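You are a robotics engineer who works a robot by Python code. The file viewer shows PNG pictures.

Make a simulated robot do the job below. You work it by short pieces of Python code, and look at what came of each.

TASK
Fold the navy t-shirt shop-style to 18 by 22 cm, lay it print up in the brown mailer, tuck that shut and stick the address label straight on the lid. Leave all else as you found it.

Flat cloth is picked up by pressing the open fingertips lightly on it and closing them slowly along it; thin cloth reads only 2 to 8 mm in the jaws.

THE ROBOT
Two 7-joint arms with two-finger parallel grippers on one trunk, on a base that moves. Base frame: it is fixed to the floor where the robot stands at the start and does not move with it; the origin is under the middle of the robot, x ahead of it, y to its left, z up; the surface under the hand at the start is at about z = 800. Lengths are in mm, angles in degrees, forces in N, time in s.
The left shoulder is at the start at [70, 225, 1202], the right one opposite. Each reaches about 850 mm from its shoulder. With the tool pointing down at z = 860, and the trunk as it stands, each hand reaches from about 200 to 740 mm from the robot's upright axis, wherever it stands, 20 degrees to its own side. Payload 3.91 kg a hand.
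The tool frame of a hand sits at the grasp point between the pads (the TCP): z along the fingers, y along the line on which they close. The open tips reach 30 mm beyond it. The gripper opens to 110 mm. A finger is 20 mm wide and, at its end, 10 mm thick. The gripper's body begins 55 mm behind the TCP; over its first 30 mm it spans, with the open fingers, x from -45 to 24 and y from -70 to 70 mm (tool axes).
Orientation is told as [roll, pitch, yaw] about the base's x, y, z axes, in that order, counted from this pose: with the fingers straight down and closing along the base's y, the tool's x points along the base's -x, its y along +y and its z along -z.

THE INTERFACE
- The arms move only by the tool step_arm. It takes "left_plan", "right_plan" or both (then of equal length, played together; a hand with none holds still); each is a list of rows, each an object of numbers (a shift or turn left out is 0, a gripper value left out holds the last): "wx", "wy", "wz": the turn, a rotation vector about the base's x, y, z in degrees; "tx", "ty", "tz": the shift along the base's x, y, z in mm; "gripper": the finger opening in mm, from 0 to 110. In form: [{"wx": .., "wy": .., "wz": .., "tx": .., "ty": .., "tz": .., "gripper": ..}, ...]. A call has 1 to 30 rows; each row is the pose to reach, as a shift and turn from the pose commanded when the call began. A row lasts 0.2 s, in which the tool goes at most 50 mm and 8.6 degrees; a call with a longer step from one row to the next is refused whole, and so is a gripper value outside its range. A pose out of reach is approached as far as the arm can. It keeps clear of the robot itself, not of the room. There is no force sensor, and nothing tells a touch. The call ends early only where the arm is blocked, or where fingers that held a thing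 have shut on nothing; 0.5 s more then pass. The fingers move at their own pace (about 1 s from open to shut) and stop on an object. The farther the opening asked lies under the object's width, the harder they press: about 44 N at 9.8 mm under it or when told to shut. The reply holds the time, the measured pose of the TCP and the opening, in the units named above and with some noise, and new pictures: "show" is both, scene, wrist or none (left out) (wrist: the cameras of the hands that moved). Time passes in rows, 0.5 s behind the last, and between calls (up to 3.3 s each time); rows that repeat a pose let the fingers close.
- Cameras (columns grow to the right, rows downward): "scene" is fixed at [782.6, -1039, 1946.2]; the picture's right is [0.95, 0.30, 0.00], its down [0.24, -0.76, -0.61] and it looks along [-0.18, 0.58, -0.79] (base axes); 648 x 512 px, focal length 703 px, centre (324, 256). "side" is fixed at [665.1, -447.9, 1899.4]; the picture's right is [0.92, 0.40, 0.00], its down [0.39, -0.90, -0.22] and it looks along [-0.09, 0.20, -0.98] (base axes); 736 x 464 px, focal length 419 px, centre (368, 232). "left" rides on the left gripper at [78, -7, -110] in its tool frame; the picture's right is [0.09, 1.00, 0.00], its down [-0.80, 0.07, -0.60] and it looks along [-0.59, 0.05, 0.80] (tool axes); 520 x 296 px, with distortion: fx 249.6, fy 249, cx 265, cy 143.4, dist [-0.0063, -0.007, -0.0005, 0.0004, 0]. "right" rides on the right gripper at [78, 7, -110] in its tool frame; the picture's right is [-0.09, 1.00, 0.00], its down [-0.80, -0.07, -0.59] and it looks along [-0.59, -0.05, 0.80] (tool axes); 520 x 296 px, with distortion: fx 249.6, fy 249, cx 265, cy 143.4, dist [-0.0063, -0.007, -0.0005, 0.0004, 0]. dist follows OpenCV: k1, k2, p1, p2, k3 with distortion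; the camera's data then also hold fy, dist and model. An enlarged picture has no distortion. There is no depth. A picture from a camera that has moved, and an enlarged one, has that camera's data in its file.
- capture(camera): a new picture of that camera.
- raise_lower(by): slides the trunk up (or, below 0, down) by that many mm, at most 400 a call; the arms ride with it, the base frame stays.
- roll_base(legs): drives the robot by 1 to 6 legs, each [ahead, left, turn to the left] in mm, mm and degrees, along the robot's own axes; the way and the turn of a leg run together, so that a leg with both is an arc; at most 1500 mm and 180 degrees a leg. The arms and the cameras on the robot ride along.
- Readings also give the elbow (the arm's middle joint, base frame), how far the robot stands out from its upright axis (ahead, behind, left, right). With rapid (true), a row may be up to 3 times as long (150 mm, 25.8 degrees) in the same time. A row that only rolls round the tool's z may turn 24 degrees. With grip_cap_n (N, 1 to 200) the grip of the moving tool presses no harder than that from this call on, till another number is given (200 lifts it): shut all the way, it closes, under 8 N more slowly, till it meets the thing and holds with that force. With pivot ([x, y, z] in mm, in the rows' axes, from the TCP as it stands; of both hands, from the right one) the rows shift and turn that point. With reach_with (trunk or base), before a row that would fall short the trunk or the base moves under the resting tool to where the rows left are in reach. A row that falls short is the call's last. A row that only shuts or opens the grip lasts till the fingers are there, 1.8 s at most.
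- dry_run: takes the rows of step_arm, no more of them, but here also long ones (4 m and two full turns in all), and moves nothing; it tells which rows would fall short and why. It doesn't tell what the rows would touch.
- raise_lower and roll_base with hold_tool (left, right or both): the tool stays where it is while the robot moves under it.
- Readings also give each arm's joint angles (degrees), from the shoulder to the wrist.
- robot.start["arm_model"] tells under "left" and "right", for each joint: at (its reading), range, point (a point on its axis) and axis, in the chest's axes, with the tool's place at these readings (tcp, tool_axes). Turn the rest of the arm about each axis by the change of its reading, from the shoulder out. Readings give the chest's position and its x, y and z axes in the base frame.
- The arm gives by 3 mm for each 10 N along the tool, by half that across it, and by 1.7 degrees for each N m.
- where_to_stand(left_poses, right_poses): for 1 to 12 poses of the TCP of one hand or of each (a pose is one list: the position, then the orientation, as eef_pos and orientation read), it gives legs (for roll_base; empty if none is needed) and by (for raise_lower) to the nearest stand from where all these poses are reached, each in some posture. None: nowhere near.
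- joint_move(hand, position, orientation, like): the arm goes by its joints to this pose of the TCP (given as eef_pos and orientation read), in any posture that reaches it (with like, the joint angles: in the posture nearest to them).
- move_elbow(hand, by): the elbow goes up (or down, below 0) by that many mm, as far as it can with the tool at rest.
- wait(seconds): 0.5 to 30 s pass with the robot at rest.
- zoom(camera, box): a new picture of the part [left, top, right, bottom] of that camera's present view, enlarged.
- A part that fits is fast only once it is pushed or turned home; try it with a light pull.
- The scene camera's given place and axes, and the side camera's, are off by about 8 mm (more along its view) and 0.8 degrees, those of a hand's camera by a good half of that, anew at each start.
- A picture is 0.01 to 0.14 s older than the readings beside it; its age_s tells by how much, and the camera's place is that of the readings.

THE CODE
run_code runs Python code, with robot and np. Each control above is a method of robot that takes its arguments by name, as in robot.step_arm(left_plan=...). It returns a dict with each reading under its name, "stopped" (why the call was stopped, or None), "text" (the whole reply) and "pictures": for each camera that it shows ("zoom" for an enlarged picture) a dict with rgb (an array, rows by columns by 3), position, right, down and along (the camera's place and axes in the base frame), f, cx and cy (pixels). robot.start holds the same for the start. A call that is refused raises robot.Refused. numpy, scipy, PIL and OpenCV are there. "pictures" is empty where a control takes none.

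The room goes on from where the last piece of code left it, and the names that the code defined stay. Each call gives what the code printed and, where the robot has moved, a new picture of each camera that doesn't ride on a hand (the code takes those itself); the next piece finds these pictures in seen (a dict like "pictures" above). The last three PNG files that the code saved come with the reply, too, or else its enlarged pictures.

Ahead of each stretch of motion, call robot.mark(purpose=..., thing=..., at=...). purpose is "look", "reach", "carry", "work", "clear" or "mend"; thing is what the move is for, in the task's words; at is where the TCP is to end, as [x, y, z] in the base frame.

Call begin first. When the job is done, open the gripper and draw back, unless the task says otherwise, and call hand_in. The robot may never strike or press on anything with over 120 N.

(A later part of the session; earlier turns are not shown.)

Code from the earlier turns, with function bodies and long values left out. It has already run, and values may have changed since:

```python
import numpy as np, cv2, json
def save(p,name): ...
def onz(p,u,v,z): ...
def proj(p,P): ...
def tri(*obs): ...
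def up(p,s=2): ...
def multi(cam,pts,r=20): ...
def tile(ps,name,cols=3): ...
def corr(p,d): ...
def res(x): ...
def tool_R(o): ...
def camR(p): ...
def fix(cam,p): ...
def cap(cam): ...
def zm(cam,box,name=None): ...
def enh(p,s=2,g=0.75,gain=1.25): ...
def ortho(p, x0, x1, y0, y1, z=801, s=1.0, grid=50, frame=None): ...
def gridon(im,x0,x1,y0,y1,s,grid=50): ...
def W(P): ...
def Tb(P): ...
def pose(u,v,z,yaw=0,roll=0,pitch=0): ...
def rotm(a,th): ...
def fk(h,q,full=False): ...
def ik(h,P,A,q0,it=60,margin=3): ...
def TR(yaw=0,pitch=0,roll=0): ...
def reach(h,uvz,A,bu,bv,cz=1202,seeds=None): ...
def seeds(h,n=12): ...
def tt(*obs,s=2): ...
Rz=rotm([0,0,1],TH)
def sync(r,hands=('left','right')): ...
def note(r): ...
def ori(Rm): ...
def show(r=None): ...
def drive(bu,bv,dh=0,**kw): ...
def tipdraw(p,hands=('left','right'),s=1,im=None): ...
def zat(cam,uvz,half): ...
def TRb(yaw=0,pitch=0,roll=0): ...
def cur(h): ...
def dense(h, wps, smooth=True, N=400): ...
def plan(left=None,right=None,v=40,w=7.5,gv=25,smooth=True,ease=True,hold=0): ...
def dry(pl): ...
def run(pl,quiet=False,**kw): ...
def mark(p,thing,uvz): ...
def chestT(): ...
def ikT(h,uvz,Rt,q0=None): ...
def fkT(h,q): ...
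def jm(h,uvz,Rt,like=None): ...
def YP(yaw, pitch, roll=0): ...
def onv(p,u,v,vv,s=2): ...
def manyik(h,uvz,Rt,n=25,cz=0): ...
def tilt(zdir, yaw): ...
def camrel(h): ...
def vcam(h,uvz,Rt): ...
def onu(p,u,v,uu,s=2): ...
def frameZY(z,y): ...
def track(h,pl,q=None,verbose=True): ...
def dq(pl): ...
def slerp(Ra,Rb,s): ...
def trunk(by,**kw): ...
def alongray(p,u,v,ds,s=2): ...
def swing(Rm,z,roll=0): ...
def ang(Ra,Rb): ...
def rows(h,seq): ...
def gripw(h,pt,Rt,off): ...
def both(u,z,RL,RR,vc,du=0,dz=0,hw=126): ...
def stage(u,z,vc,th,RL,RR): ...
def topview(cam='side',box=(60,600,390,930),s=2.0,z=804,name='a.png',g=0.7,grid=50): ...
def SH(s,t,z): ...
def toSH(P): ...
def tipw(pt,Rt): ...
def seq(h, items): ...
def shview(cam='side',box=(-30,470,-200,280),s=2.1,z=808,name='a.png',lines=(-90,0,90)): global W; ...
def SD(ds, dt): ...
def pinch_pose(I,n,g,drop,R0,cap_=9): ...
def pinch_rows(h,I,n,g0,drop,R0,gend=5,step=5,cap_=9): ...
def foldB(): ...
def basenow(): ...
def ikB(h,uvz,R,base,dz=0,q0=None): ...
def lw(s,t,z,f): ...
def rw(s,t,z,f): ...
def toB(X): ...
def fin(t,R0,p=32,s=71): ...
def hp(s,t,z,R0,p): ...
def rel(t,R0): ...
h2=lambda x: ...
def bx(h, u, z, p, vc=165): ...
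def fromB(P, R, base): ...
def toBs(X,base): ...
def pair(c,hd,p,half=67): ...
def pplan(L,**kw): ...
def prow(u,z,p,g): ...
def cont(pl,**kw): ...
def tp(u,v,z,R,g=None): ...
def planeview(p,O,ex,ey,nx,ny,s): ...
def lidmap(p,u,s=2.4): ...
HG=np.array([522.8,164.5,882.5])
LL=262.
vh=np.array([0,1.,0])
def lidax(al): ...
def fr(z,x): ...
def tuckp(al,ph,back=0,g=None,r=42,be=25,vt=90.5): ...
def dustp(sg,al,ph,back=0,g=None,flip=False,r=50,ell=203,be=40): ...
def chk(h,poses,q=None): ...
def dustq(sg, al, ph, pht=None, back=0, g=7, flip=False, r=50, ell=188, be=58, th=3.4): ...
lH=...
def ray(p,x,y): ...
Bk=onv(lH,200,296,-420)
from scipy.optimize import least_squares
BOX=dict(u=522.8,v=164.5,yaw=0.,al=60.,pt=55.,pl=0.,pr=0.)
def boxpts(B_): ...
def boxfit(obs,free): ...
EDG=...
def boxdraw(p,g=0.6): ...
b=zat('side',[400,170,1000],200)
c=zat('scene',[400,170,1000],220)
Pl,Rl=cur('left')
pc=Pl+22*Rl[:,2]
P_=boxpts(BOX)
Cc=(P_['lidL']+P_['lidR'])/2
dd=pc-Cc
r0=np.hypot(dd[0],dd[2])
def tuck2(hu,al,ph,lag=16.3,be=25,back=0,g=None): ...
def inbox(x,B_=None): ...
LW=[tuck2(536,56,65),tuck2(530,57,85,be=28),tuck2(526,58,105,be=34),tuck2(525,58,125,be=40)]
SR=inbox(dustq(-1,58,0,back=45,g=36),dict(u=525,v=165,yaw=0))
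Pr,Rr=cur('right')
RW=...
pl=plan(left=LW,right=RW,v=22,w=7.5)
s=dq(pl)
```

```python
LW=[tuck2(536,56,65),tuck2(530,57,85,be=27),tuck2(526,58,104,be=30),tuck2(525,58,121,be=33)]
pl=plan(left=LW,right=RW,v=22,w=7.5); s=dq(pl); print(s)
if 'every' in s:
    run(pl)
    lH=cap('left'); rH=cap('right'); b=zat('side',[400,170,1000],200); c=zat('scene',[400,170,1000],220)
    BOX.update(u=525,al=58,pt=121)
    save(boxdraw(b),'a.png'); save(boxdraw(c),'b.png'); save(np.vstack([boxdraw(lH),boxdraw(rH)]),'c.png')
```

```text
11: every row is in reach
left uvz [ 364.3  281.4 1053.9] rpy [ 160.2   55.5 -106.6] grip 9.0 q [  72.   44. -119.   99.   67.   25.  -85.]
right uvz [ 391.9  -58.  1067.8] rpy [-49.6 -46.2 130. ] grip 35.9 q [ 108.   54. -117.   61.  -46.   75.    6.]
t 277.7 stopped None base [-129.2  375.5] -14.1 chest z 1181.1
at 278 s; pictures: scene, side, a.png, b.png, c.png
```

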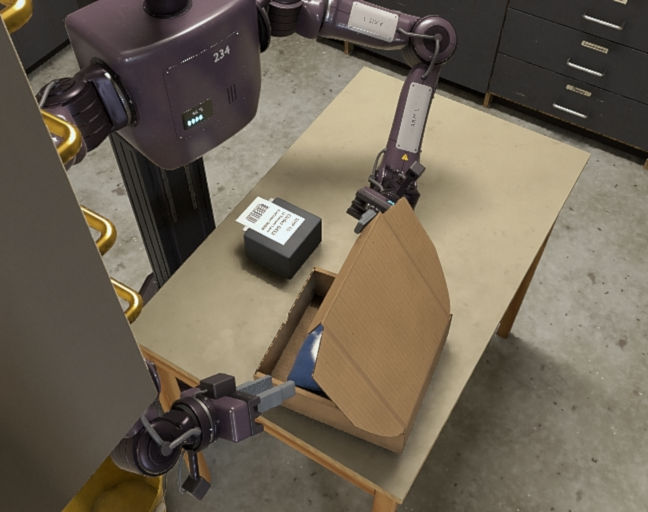

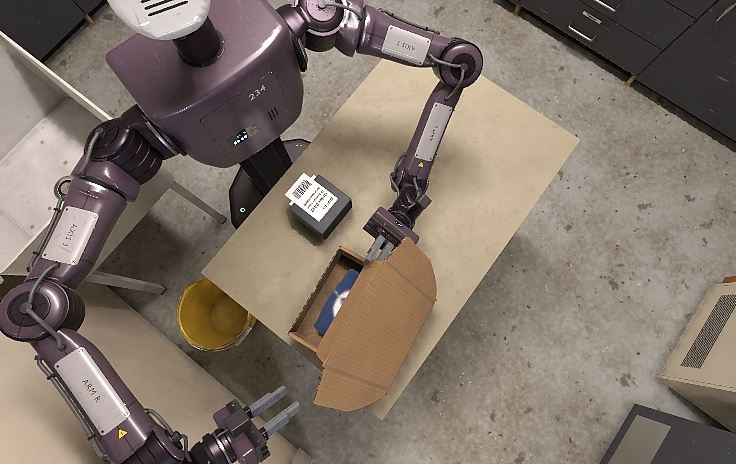

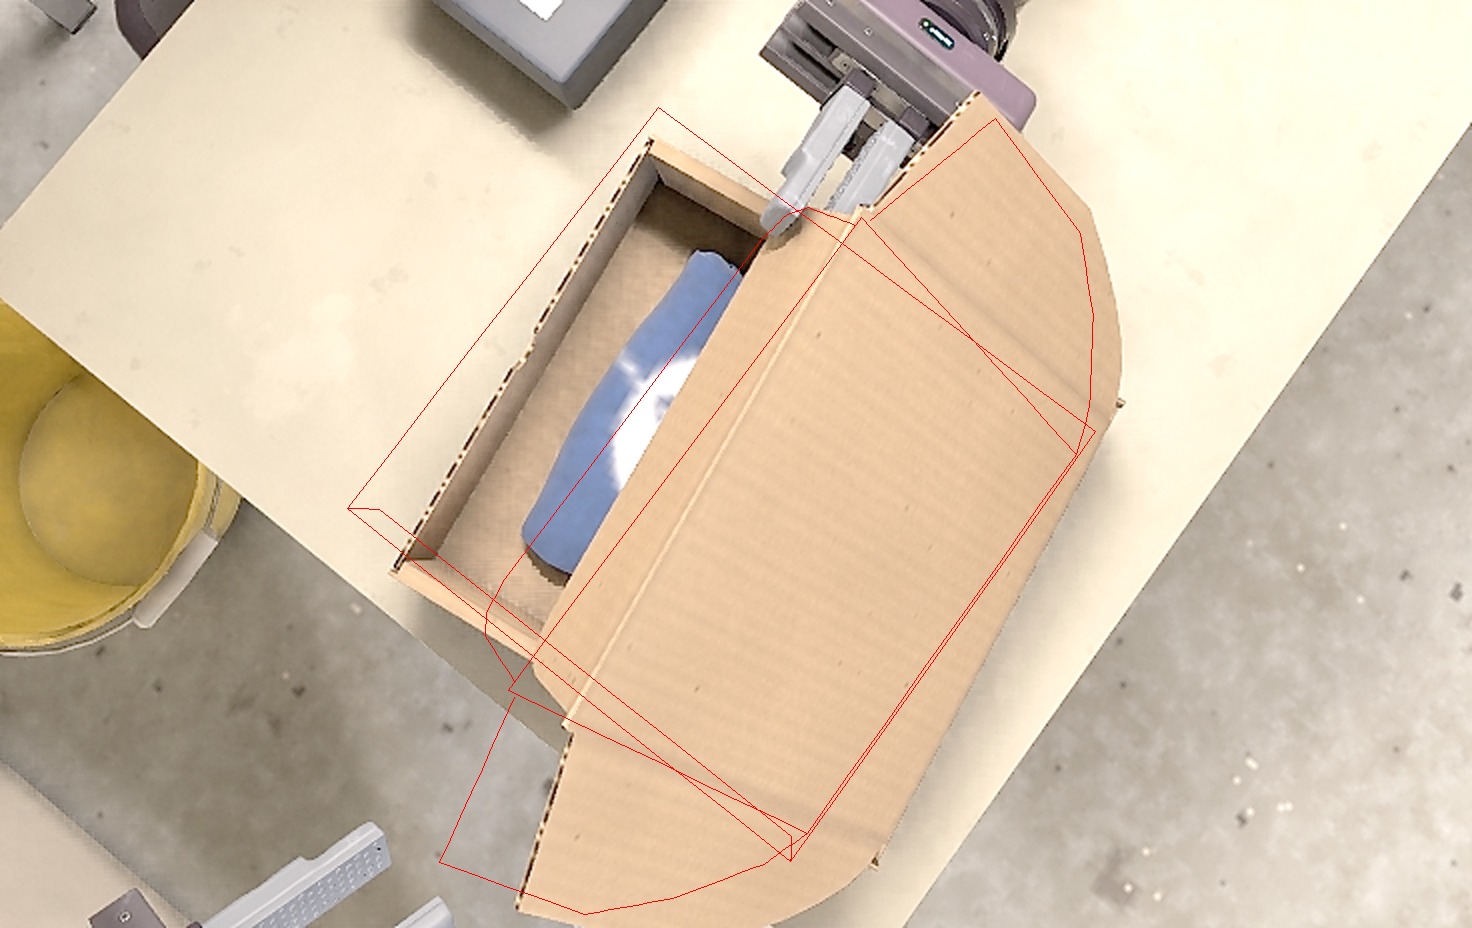

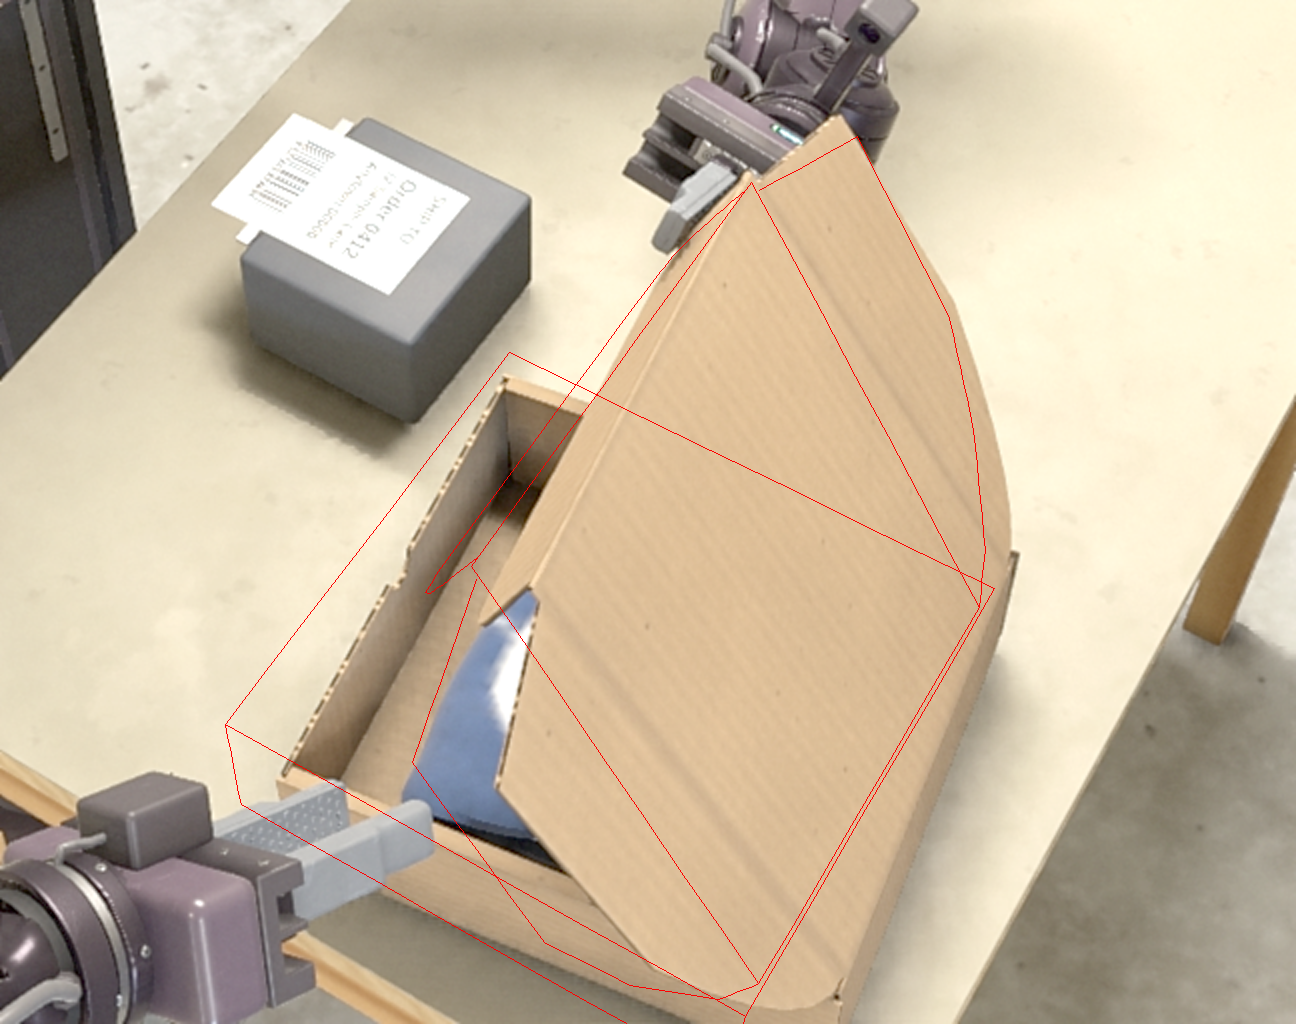

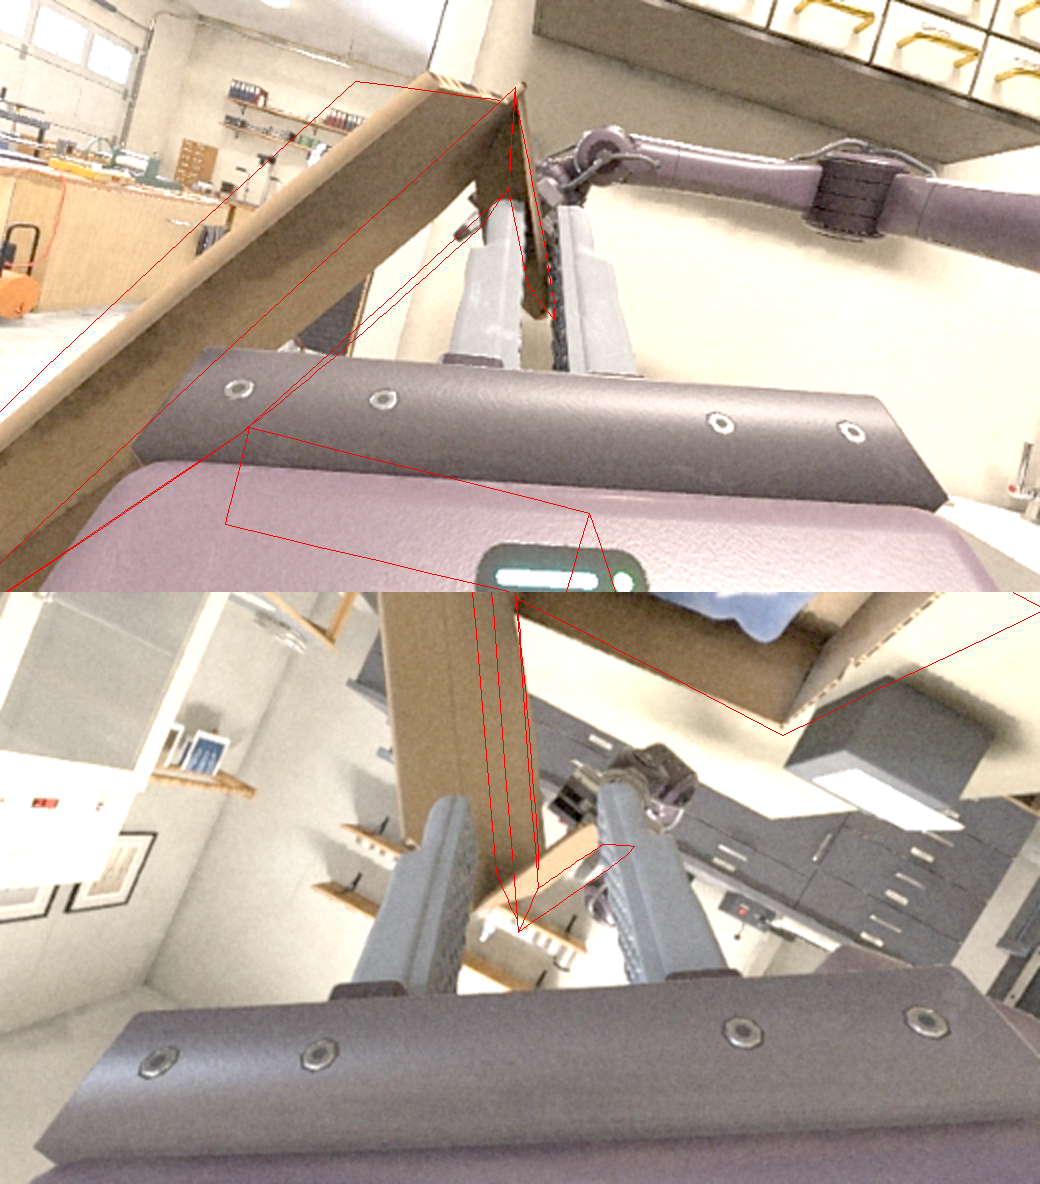

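```python
boxfit([(b,dict(fL=(650,138),fR=(392,572),bL=(1125,402),bR=(877,867),lidL=(860,206),lidR=(563,724),dL=(977,91),dR=(518,908),tR=(535,668))),(c,dict(fL=(503,376),fR=(279,778),lidL=(748,173),lidR=(531,588),dL=(839,117),dR=(497,785),bL=(1018,553),tR=(481,622)))],['u','v','yaw','al','pt','pl','pr'])
save(boxdraw(b),'a.png'); save(boxdraw(c),'b.png'); save(np.vstack([boxdraw(lH),boxdraw(rH)]),'c.png')
print({k:x.round() for k,x in boxpts(BOX).items() if k in('fL','fR','bL','bR','dR','dL')})
```

```text
{'u': 542.0, 'v': 187.1, 'yaw': 7.8, 'al': 56.1, 'pt': 121.0, 'pl': 0.1, 'pr': 2.2} rms 2.34 max 7.5
{'fL': array([259., 274., 880.]), 'bL': array([527., 310., 880.]), 'dL': array([ 391.,  348., 1073.]), 'fR': array([293.,  27., 880.]), 'bR': array([560.,  64., 880.]), 'dR': array([ 438.,   -9., 1071.])}
at 278 s; pictures: a.png, b.png, c.png
```

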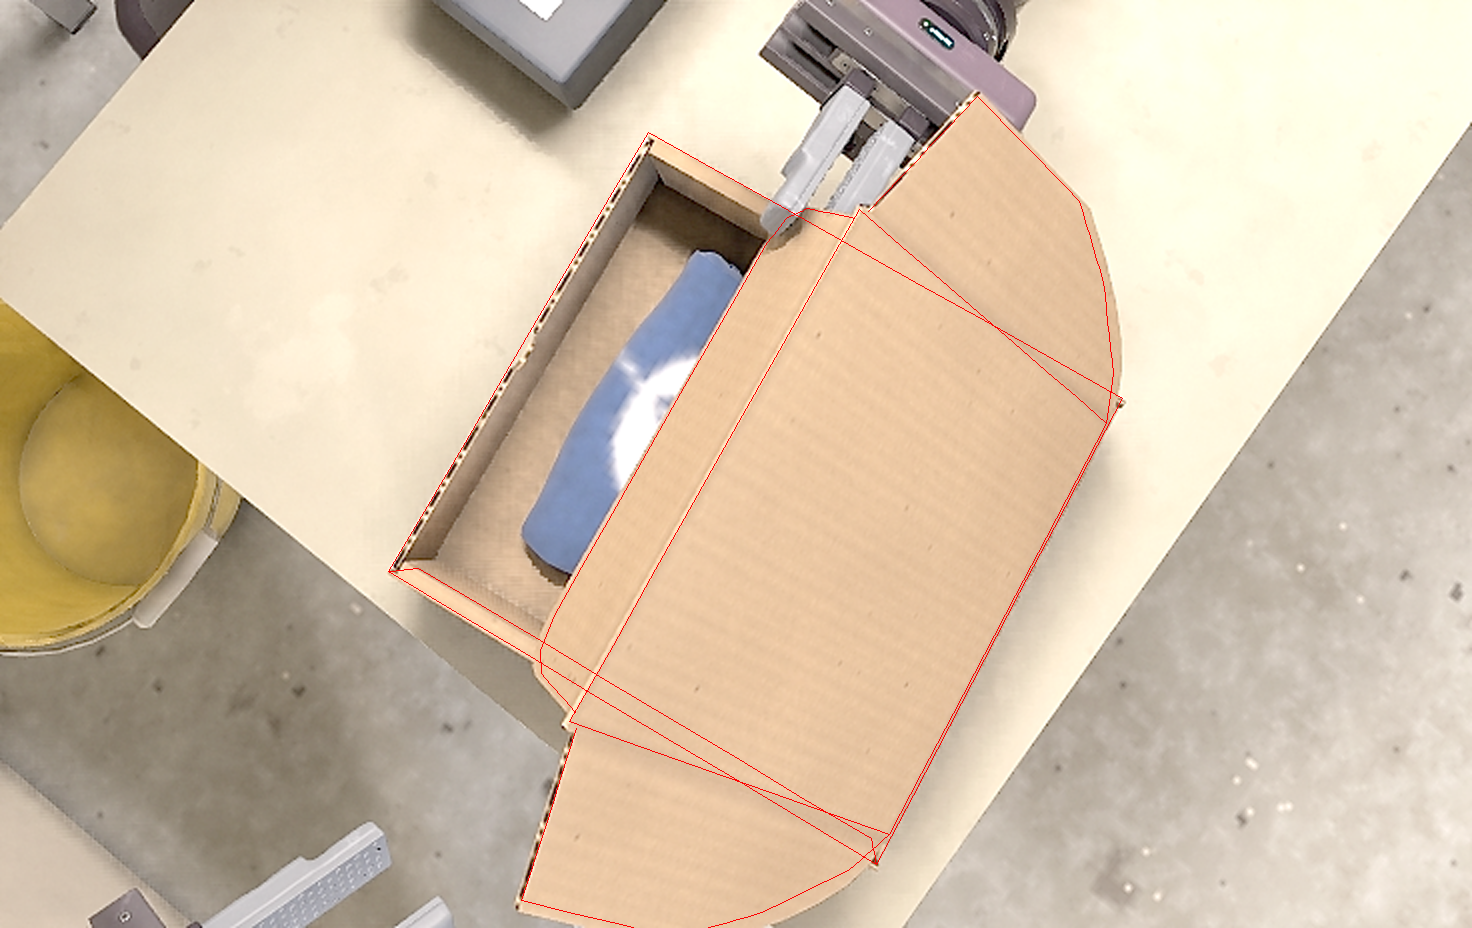

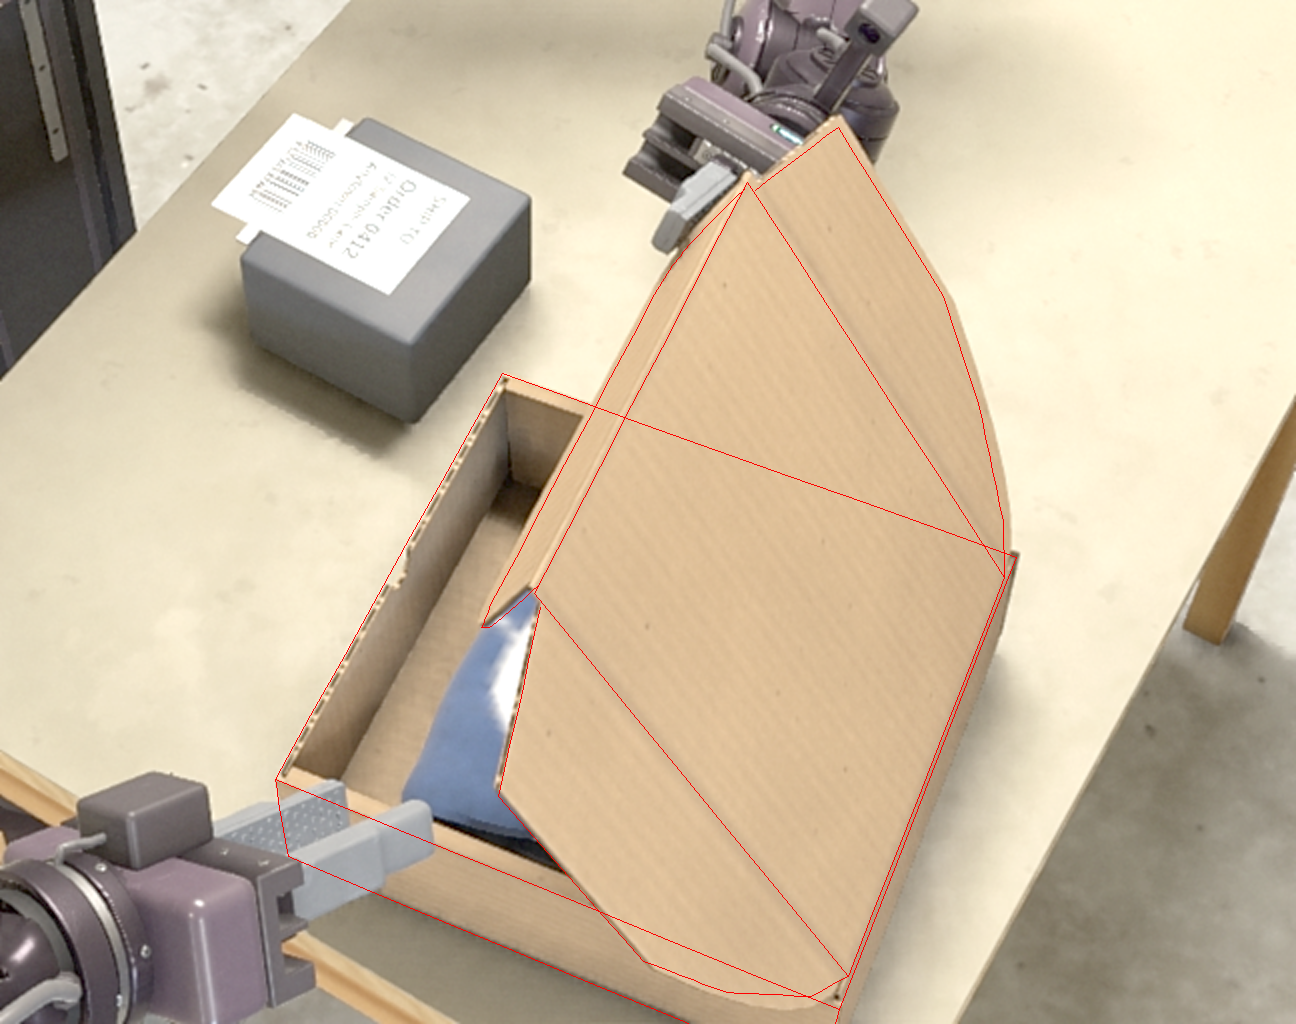

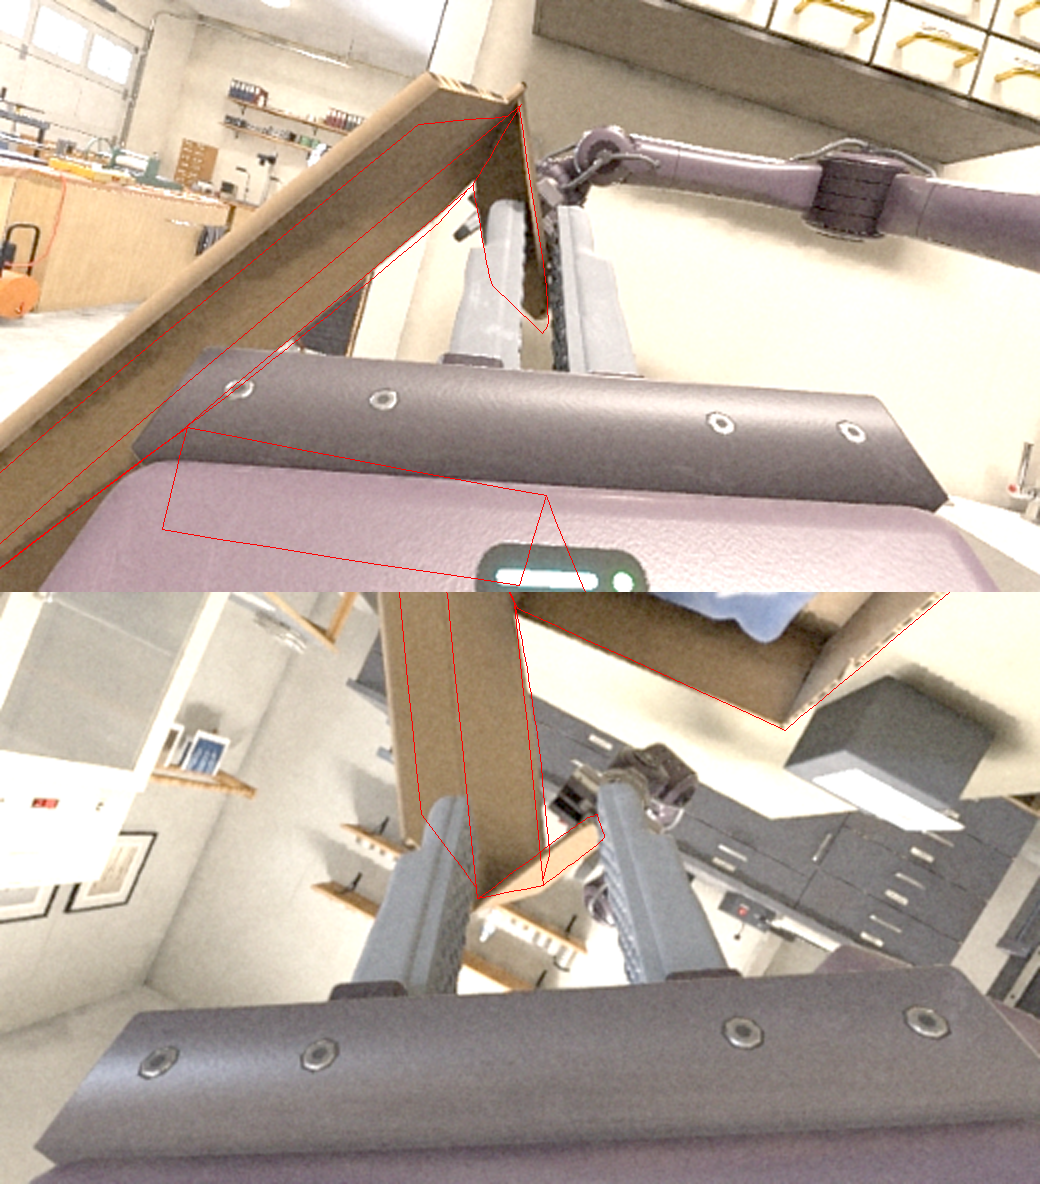

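```python
_bp=boxpts
BOX.update(pit=0.,rol=0.)
def boxpts(B_):
    o=_bp(B_); Q=rotm([0,0,1],B_['yaw']); F=(o['fbL']+o['fbR'])/2; T=rotm(Q[:,1],-B_.get('pit',0))@rotm(Q[:,0],B_.get('rol',0))
    return {k:F+T@(x-F)+[0,0,abs(B_.get('rol',0))*2.17] for k,x in o.items()}
obs=[(b,dict(fL=(650,138),fR=(392,572),bL=(1125,402),bR=(877,867),lidL=(860,206),lidR=(563,724),dL=(977,91),dR=(518,908),tR=(535,668))),(c,dict(fL=(503,376),fR=(279,778),lidL=(748,173),lidR=(531,588),dL=(839,117),dR=(497,785),bL=(1018,553),tR=(481,622))),(lH,dict(lidL=(520,85),dL=(432,75))),(rH,dict(fL=(783,729-592),dR=(412,845-592)))]
BOX['rol']=0.3; boxfit(obs,['u','v','yaw','al','pt','pl','pr','pit','rol'])
B1=dict(BOX,pit=0,rol=0)
for be in(45,50,55):
    chk('right',[((be,bk),inbox(dustq(-1,B1['al'],0,back=bk,be=be,ell=186),B1)) for bk in(40,0)])
    chk('left',[((be,bk),inbox(dustq(1,B1['al'],0,back=bk,be=be,ell=186),B1)) for bk in(0,)])
```

```text
{'u': 545.7, 'v': 185.5, 'yaw': 7.5, 'al': 57.6, 'pt': 122.8, 'pl': 0.8, 'pr': 1.4, 'pit': 1.8, 'rol': -0.1} rms 1.41 max 5.4
right (45, 40) [ 448.  -38. 1081.] [ 111.   39. -124.   49.  -44.   74.    7.] 0 el [  70.  -88. 1258.] wr [ 394. -181. 1195.]
right (45, 0) [ 459.   -8. 1057.] [ 107.   39. -118.   52.  -43.   68.    8.] 0 el [  75.  -87. 1243.] wr [ 406. -151. 1171.]
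left (45, 0) [ 412.  350. 1057.] [ 95.  64. -88. 124. -43. -12.  64.] 0 el [ 201.  795. 1195.] wr [ 323.  474. 1171.]
right (50, 40) [ 451.  -42. 1078.] [ 107.   36. -125.   42.  -40.   83.    7.] 0 el [  86.  -77. 1246.] wr [ 405. -195. 1181.]
right (50, 0) [ 461.  -10. 1056.] [ 104.   36. -119.   46.  -42.   76.    7.] 0 el [  89.  -77. 1234.] wr [ 415. -163. 1159.]
left (50, 0) [ 413.  352. 1056.] [ 96.  68. -93. 124. -35.  -8.  60.] 0 el [ 188.  806. 1194.] wr [ 329.  488. 1159.]
right (55, 40) [ 454.  -45. 1073.] [ 103.   32. -126.   33.  -36.   92.    9.] 0 el [ 104.  -64. 1228.] wr [ 417. -207. 1165.]
right (55, 0) [ 462.  -11. 1054.] [ 101.   32. -121.   38.  -39.   85.    7.] 0 el [ 104.  -65. 1223.] wr [ 425. -173. 1146.]
left (55, 0) [ 414.  354. 1054.] [ 96.  70. -97. 123. -27.  -4.  56.] 0 el [ 178.  814. 1192.] wr [ 335.  500. 1146.]
at 278 s; pictures: none, as the robot has not moved
```

```python
BOX.update(pit=0,rol=0,al=55.8)
DB=dict(be=50,ell=186)
SR=inbox(dustq(-1,BOX['al'],0,back=44,g=34,**DB)); Pl,Rl=cur('left'); Pr,Rr=cur('right')
pl=plan(left=[(Pl+[1.2,0,-4.3],),(Pl+[2.5,0,-8.5],)],right=[((Pr+SR[0])/2+[0,-8,0],slerp(Rr,SR[1],.5),35),SR],v=20); s=dq(pl); print(s)
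if 'every' in s:
    mark('reach','brown mailer: right side flap',inbox(dustq(-1,BOX['al'],0,**DB))[0]); run(pl)
    lH=cap('left'); rH=cap('right'); b=zat('side',[410,150,1000],210); c=zat('scene',[410,150,1000],230)
    save(boxdraw(b),'a.png'); save(boxdraw(c),'b.png'); save(np.vstack([boxdraw(lH),boxdraw(rH)]),'c.png')
```

```text
3: every row is in reach
left uvz [ 367.   281.3 1046. ] rpy [ 160.5   55.5 -106.4] grip 8.3 q [  70.   43. -118.   97.   68.   26.  -84.]
right uvz [ 433.1  -47.4 1067.8] rpy [-46.7 -39.1 131.3] grip 32.9 q [ 109.   43. -123.   52.  -42.   77.    4.]
t 279.0 stopped None base [-129.2  375.5] -14.1 chest z 1181.1
at 279 s; pictures: scene, side, a.png, b.png, c.png
```

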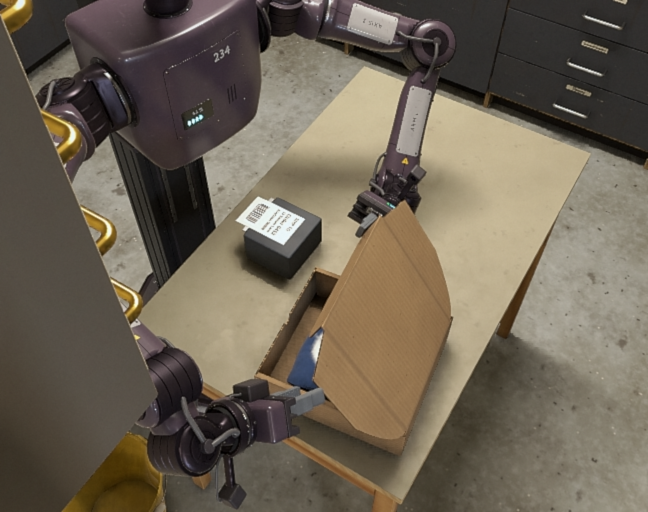

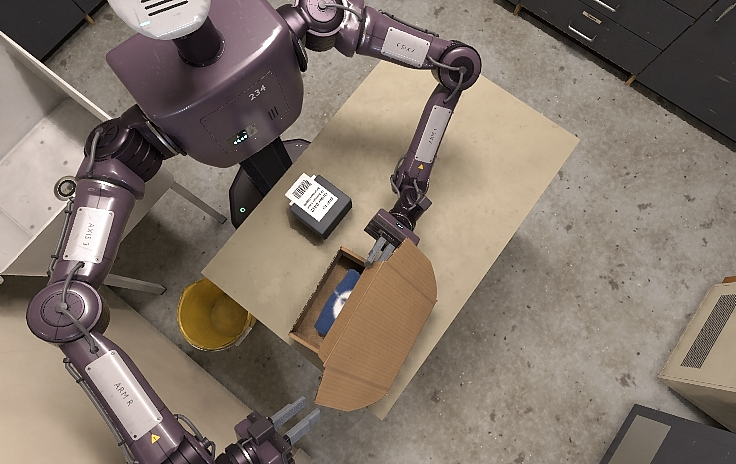

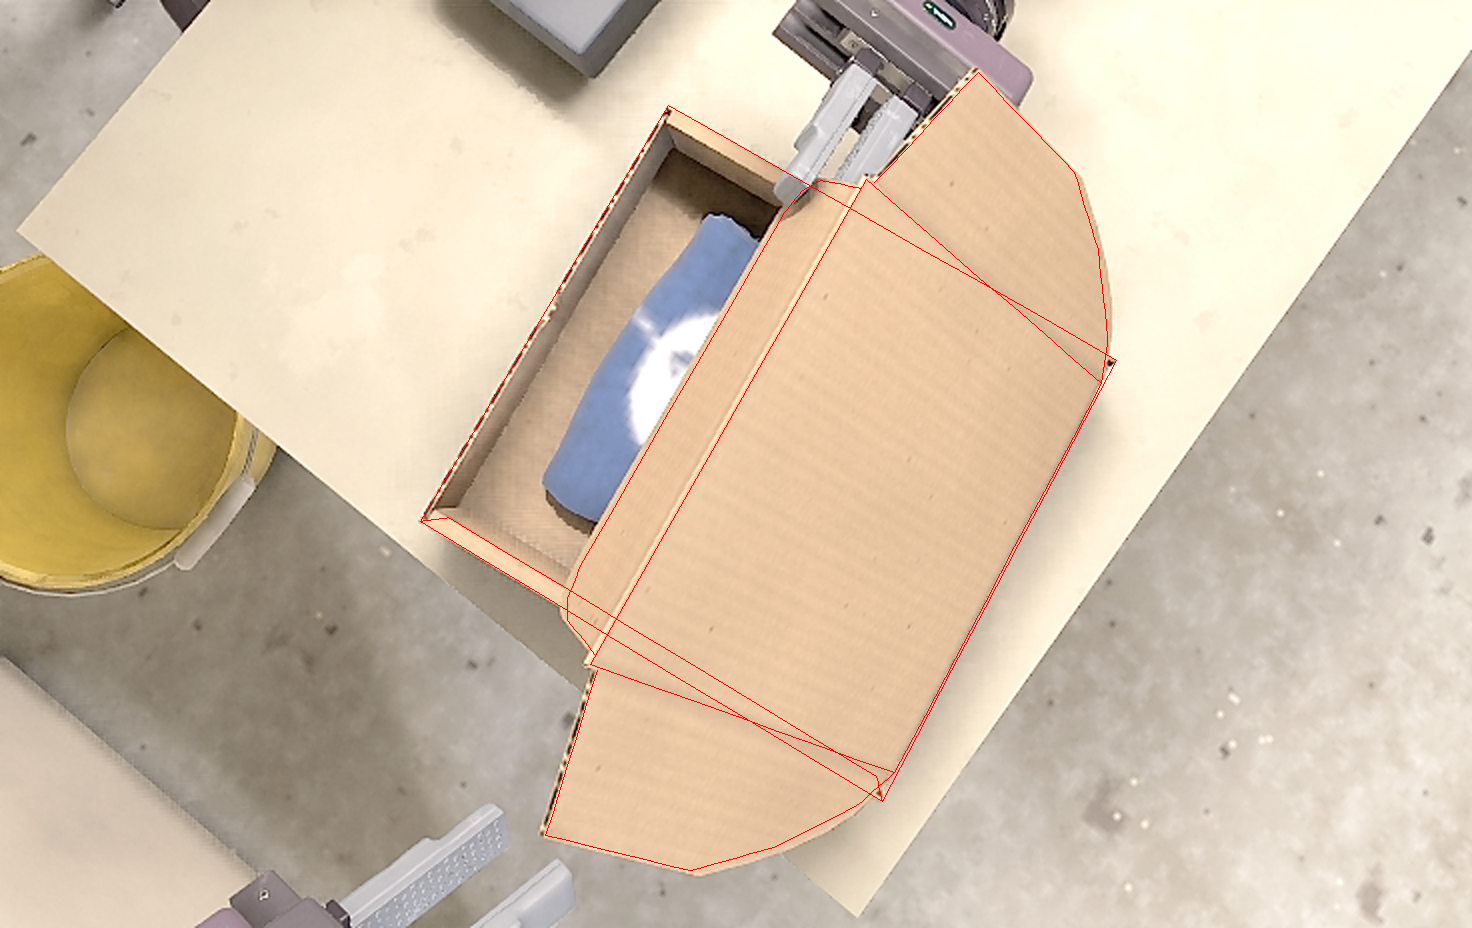

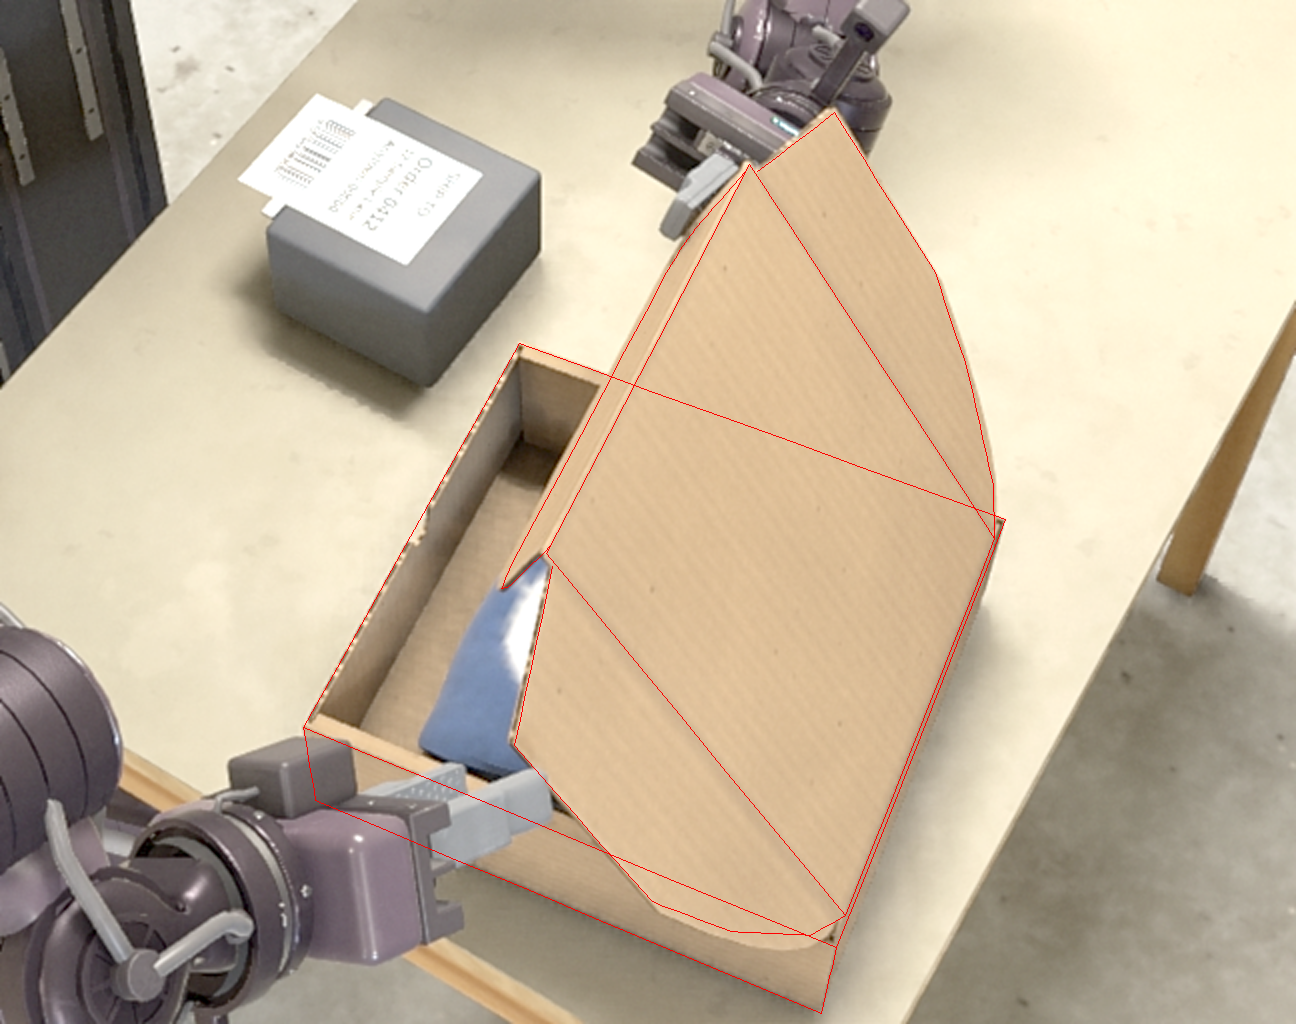

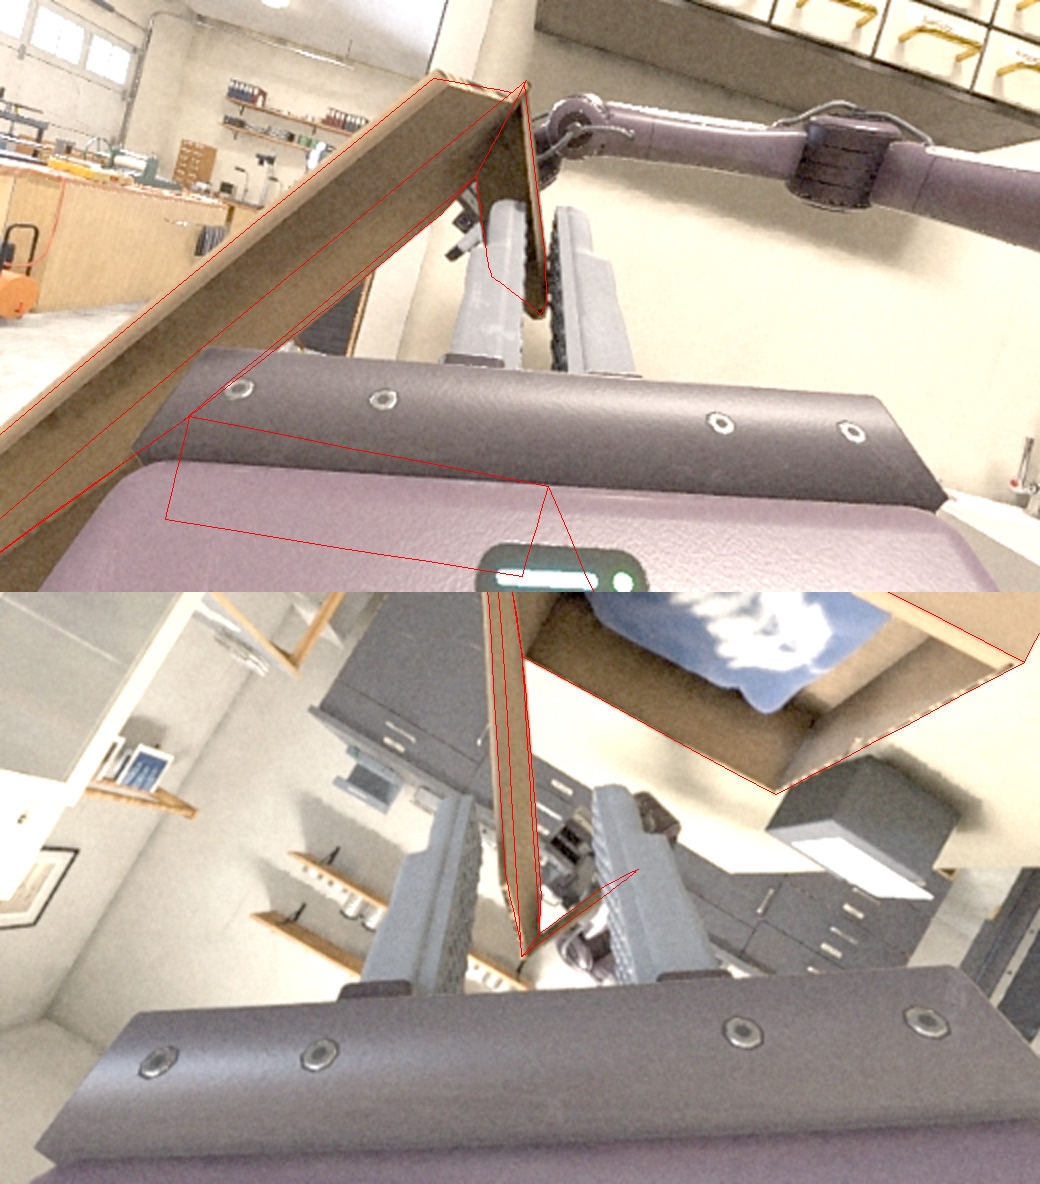

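```python
al=BOX['al']
pl=plan(right=[inbox(dustq(-1,al,0,back=12,g=24,**DB)),inbox(dustq(-1,al,0,**DB))[:2]+(18,)],v=16,gv=10)
pl['right']+=seq('right',[(None,None,6)])[:0]+[pl['right'][-1][:2]+(6.,)]*2
s=dq(pl); print(s)
ok='every' in s and run(pl)
P_=boxpts(BOX); Cc=P_['lidL']; axv=(P_['lidL']-P_['lidR']); axv/=np.linalg.norm(axv); Pl,Rl=cur('left')
def rollback(d,back,g): Q=rotm(axv,d); R=Q@Rl; return (Cc+Q@(Pl-Cc)-back*R[:,2],R,g)
print('test',(rollback(30,0,0)[0]-Pl).round())
SL=inbox(dustq(1,al,0,back=48,g=34,**DB)); rb=rollback(48,75,30)
pl=plan(left=[rollback(14,0,12),rollback(32,2,24),rollback(40,35,28),rb,((rb[0]+SL[0])/2+[-5,22,0],slerp(rb[1],SL[1],.5),32),SL],v=30,w=8.2,gv=8); s=dq(pl); print(s)
l,n=lidax(al); Qb=rotm([0,0,1],BOX['yaw'])
for P,R,g in pl['left']:
    t_=Qb.T@(Tb(P)+30*(Rz.T@R)[:,2]-[BOX['u'],BOX['v'],882.5]); print(round(t_@l),round(t_[1]),round(t_@n),g,end=' | ')
_=track('left',pl)
```

```text
7: every row is in reach
left uvz [ 367.3  281.3 1045.8] rpy [ 160.5   55.5 -106.4] grip 8.1 q [  70.   43. -118.   97.   68.   26.  -84.]
right uvz [ 455.7  -10.5 1052.3] rpy [-46.7 -39.4 131.5] grip 5.5 q [ 105.   40. -117.   52.  -41.   72.    7.]
t 281.3 stopped None base [-129.2  375.6] -14.1 chest z 1181.1
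test [-24.  -3.  16.]
19: left (row 12: joint 3, 4 at its end (1 is at the shoulder); short by 3.0 mm
243 92 37 8.425 | 249 92 39 11.275 | 255 93 40 15.96 | 261 94 41 21.3 | 264 103 49 25.85 | 265 128 64 28.4 | 269 152 79 29.765 | 265 163 77 30.310000000000002 | 260 172 71 30.675 | 255 182 64 31.035 | 249 191 56 31.395 | 244 197 48 31.759999999999998 | 239 198 42 32.120000000000005 | 235 198 37 32.480000000000004 | 230 198 31 32.845 | 226 198 26 33.205 | 222 197 20 33.57 | 218 197 15 33.875 | 217 196 14 34.0 | 0 [  70.   43. -118.   98.   67.   23.  -83.] 0 [ 249.  711. 1091.]
3 [  68.   47. -116.  113.   64.    8.  -74.] 0 [ 237.  732. 1092.]
5 [  66.   55. -119.  124.   64.    4.  -70.] 0 [ 214.  763. 1095.]
8 [  67.   67. -121.  138.   59.   -5.  -58.] 0 [ 174.  811. 1119.]
10 [  95.   71. -144.  141.   54.  -14.  -37.] 7 [ 170.  821. 1174.]
13 [ 120.   81. -144.  141.   13.  -20.    7.] 19 [ 122.  849. 1196.]
15 [ 115.   83. -120.  141.  -17.  -19.   38.] 3 [ 120.  850. 1195.]
18 [ 120.   76. -115.  134.  -32.   -7.   62.] 0 [ 142.  836. 1218.]
at 281 s; pictures: scene, side
```

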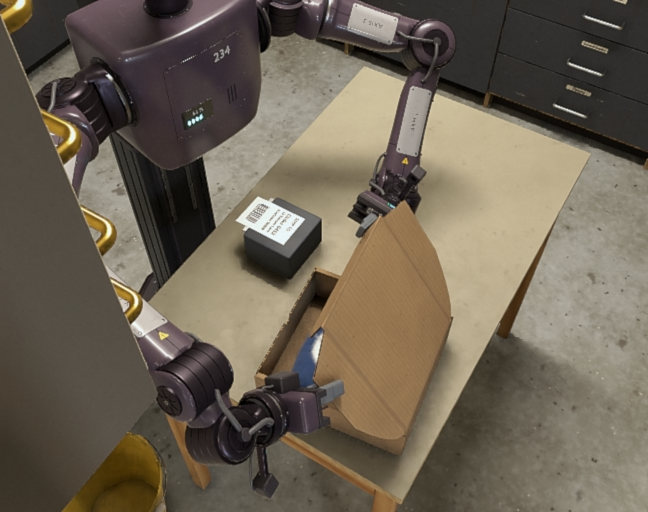

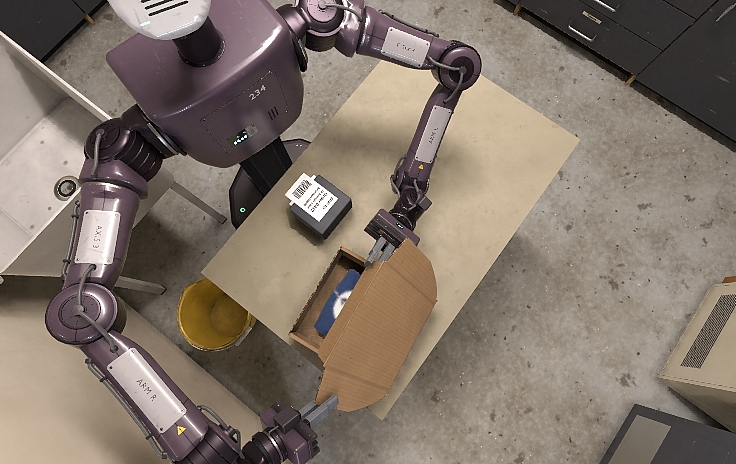

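```python
def aim(R,z):
    z=np.array(z,float); z/=np.linalg.norm(z); ax=np.cross(R[:,2],z); s_=np.linalg.norm(ax)
    return rotm(ax,np.degrees(np.arctan2(s_,R[:,2]@z)))@R if s_>1e-9 else R
def lidpt(e,y,nn,al_=None):
    l,n=lidax(BOX['al'] if al_ is None else al_); return np.array([BOX['u'],BOX['v'],882.5])+rotm([0,0,1],BOX['yaw'])@(e*l+y*vh+nn*n)
def liddir(e,y,nn,al_=None): return lidpt(e,y,nn,al_)-lidpt(0,0,0,al_)
SL=inbox(dustq(1,al,0,back=48,**DB))[:2]+(34,); rb=rollback(38,45,28)
Ra=aim(slerp(rb[1],SL[1],.25),liddir(-.1,-1,-.3)); Rb=aim(slerp(rb[1],SL[1],.62),liddir(-.4,-1,-.1))
pl=plan(left=[rollback(14,0,14),rollback(30,2,24),rb,(tipw(lidpt(262,165,62),Ra),Ra,30),(tipw(lidpt(245,200,30),Rb),Rb,32),SL],v=30,w=8.2,gv=8); s=dq(pl); print(s); _=track('left',pl)
if 'every' in s:
    mark('reach','brown mailer: left side flap',inbox(dustq(1,al,0,**DB))[0]); run(pl)
    lH=cap('left'); rH=cap('right'); b=zat('side',[410,170,1000],210); c=zat('scene',[410,170,1000],230)
    BOX['pt']=95
    save(boxdraw(b),'a.png'); save(boxdraw(c),'b.png'); save(np.vstack([boxdraw(lH),boxdraw(rH)]),'c.png')
```

```text
20: every row is in reach
0 [  70.   43. -118.   98.   67.   23.  -83.] 0 [ 249.  712. 1091.]
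3 [  68.   47. -116.  113.   64.    8.  -74.] 0 [ 237.  731. 1092.]
5 [  66.   55. -119.  123.   64.    6.  -71.] 0 [ 213.  766. 1097.]
8 [  80.   75. -121.  136.   37.    1.  -47.] 0 [ 154.  831. 1154.]
11 [  91.   88. -115.  140.   11.   -1.  -16.] 0 [  95.  860. 1173.]
14 [  99.   89. -107.  138.  -11.    0.   17.] 0 [  92.  861. 1179.]
16 [ 103.   84. -103.  136.  -23.   -5.   38.] 0 [ 114.  853. 1188.]
19 [ 108.   77. -100.  132.  -36.   -5.   61.] 0 [ 148.  835. 1204.]
left uvz [ 385.8  385.8 1077.6] rpy [  46.6  -39.3 -116.3] grip 33.4 q [105.  78. -97. 132. -37.  -5.  60.]
right uvz [ 455.9  -10.1 1052.6] rpy [-46.7 -39.4 131.5] grip 5.8 q [ 104.   40. -117.   51.  -41.   72.    7.]
t 286.4 stopped None base [-129.2  375.5] -14.1 chest z 1181.8
at 286 s; pictures: scene, side, a.png, b.png, c.png
```

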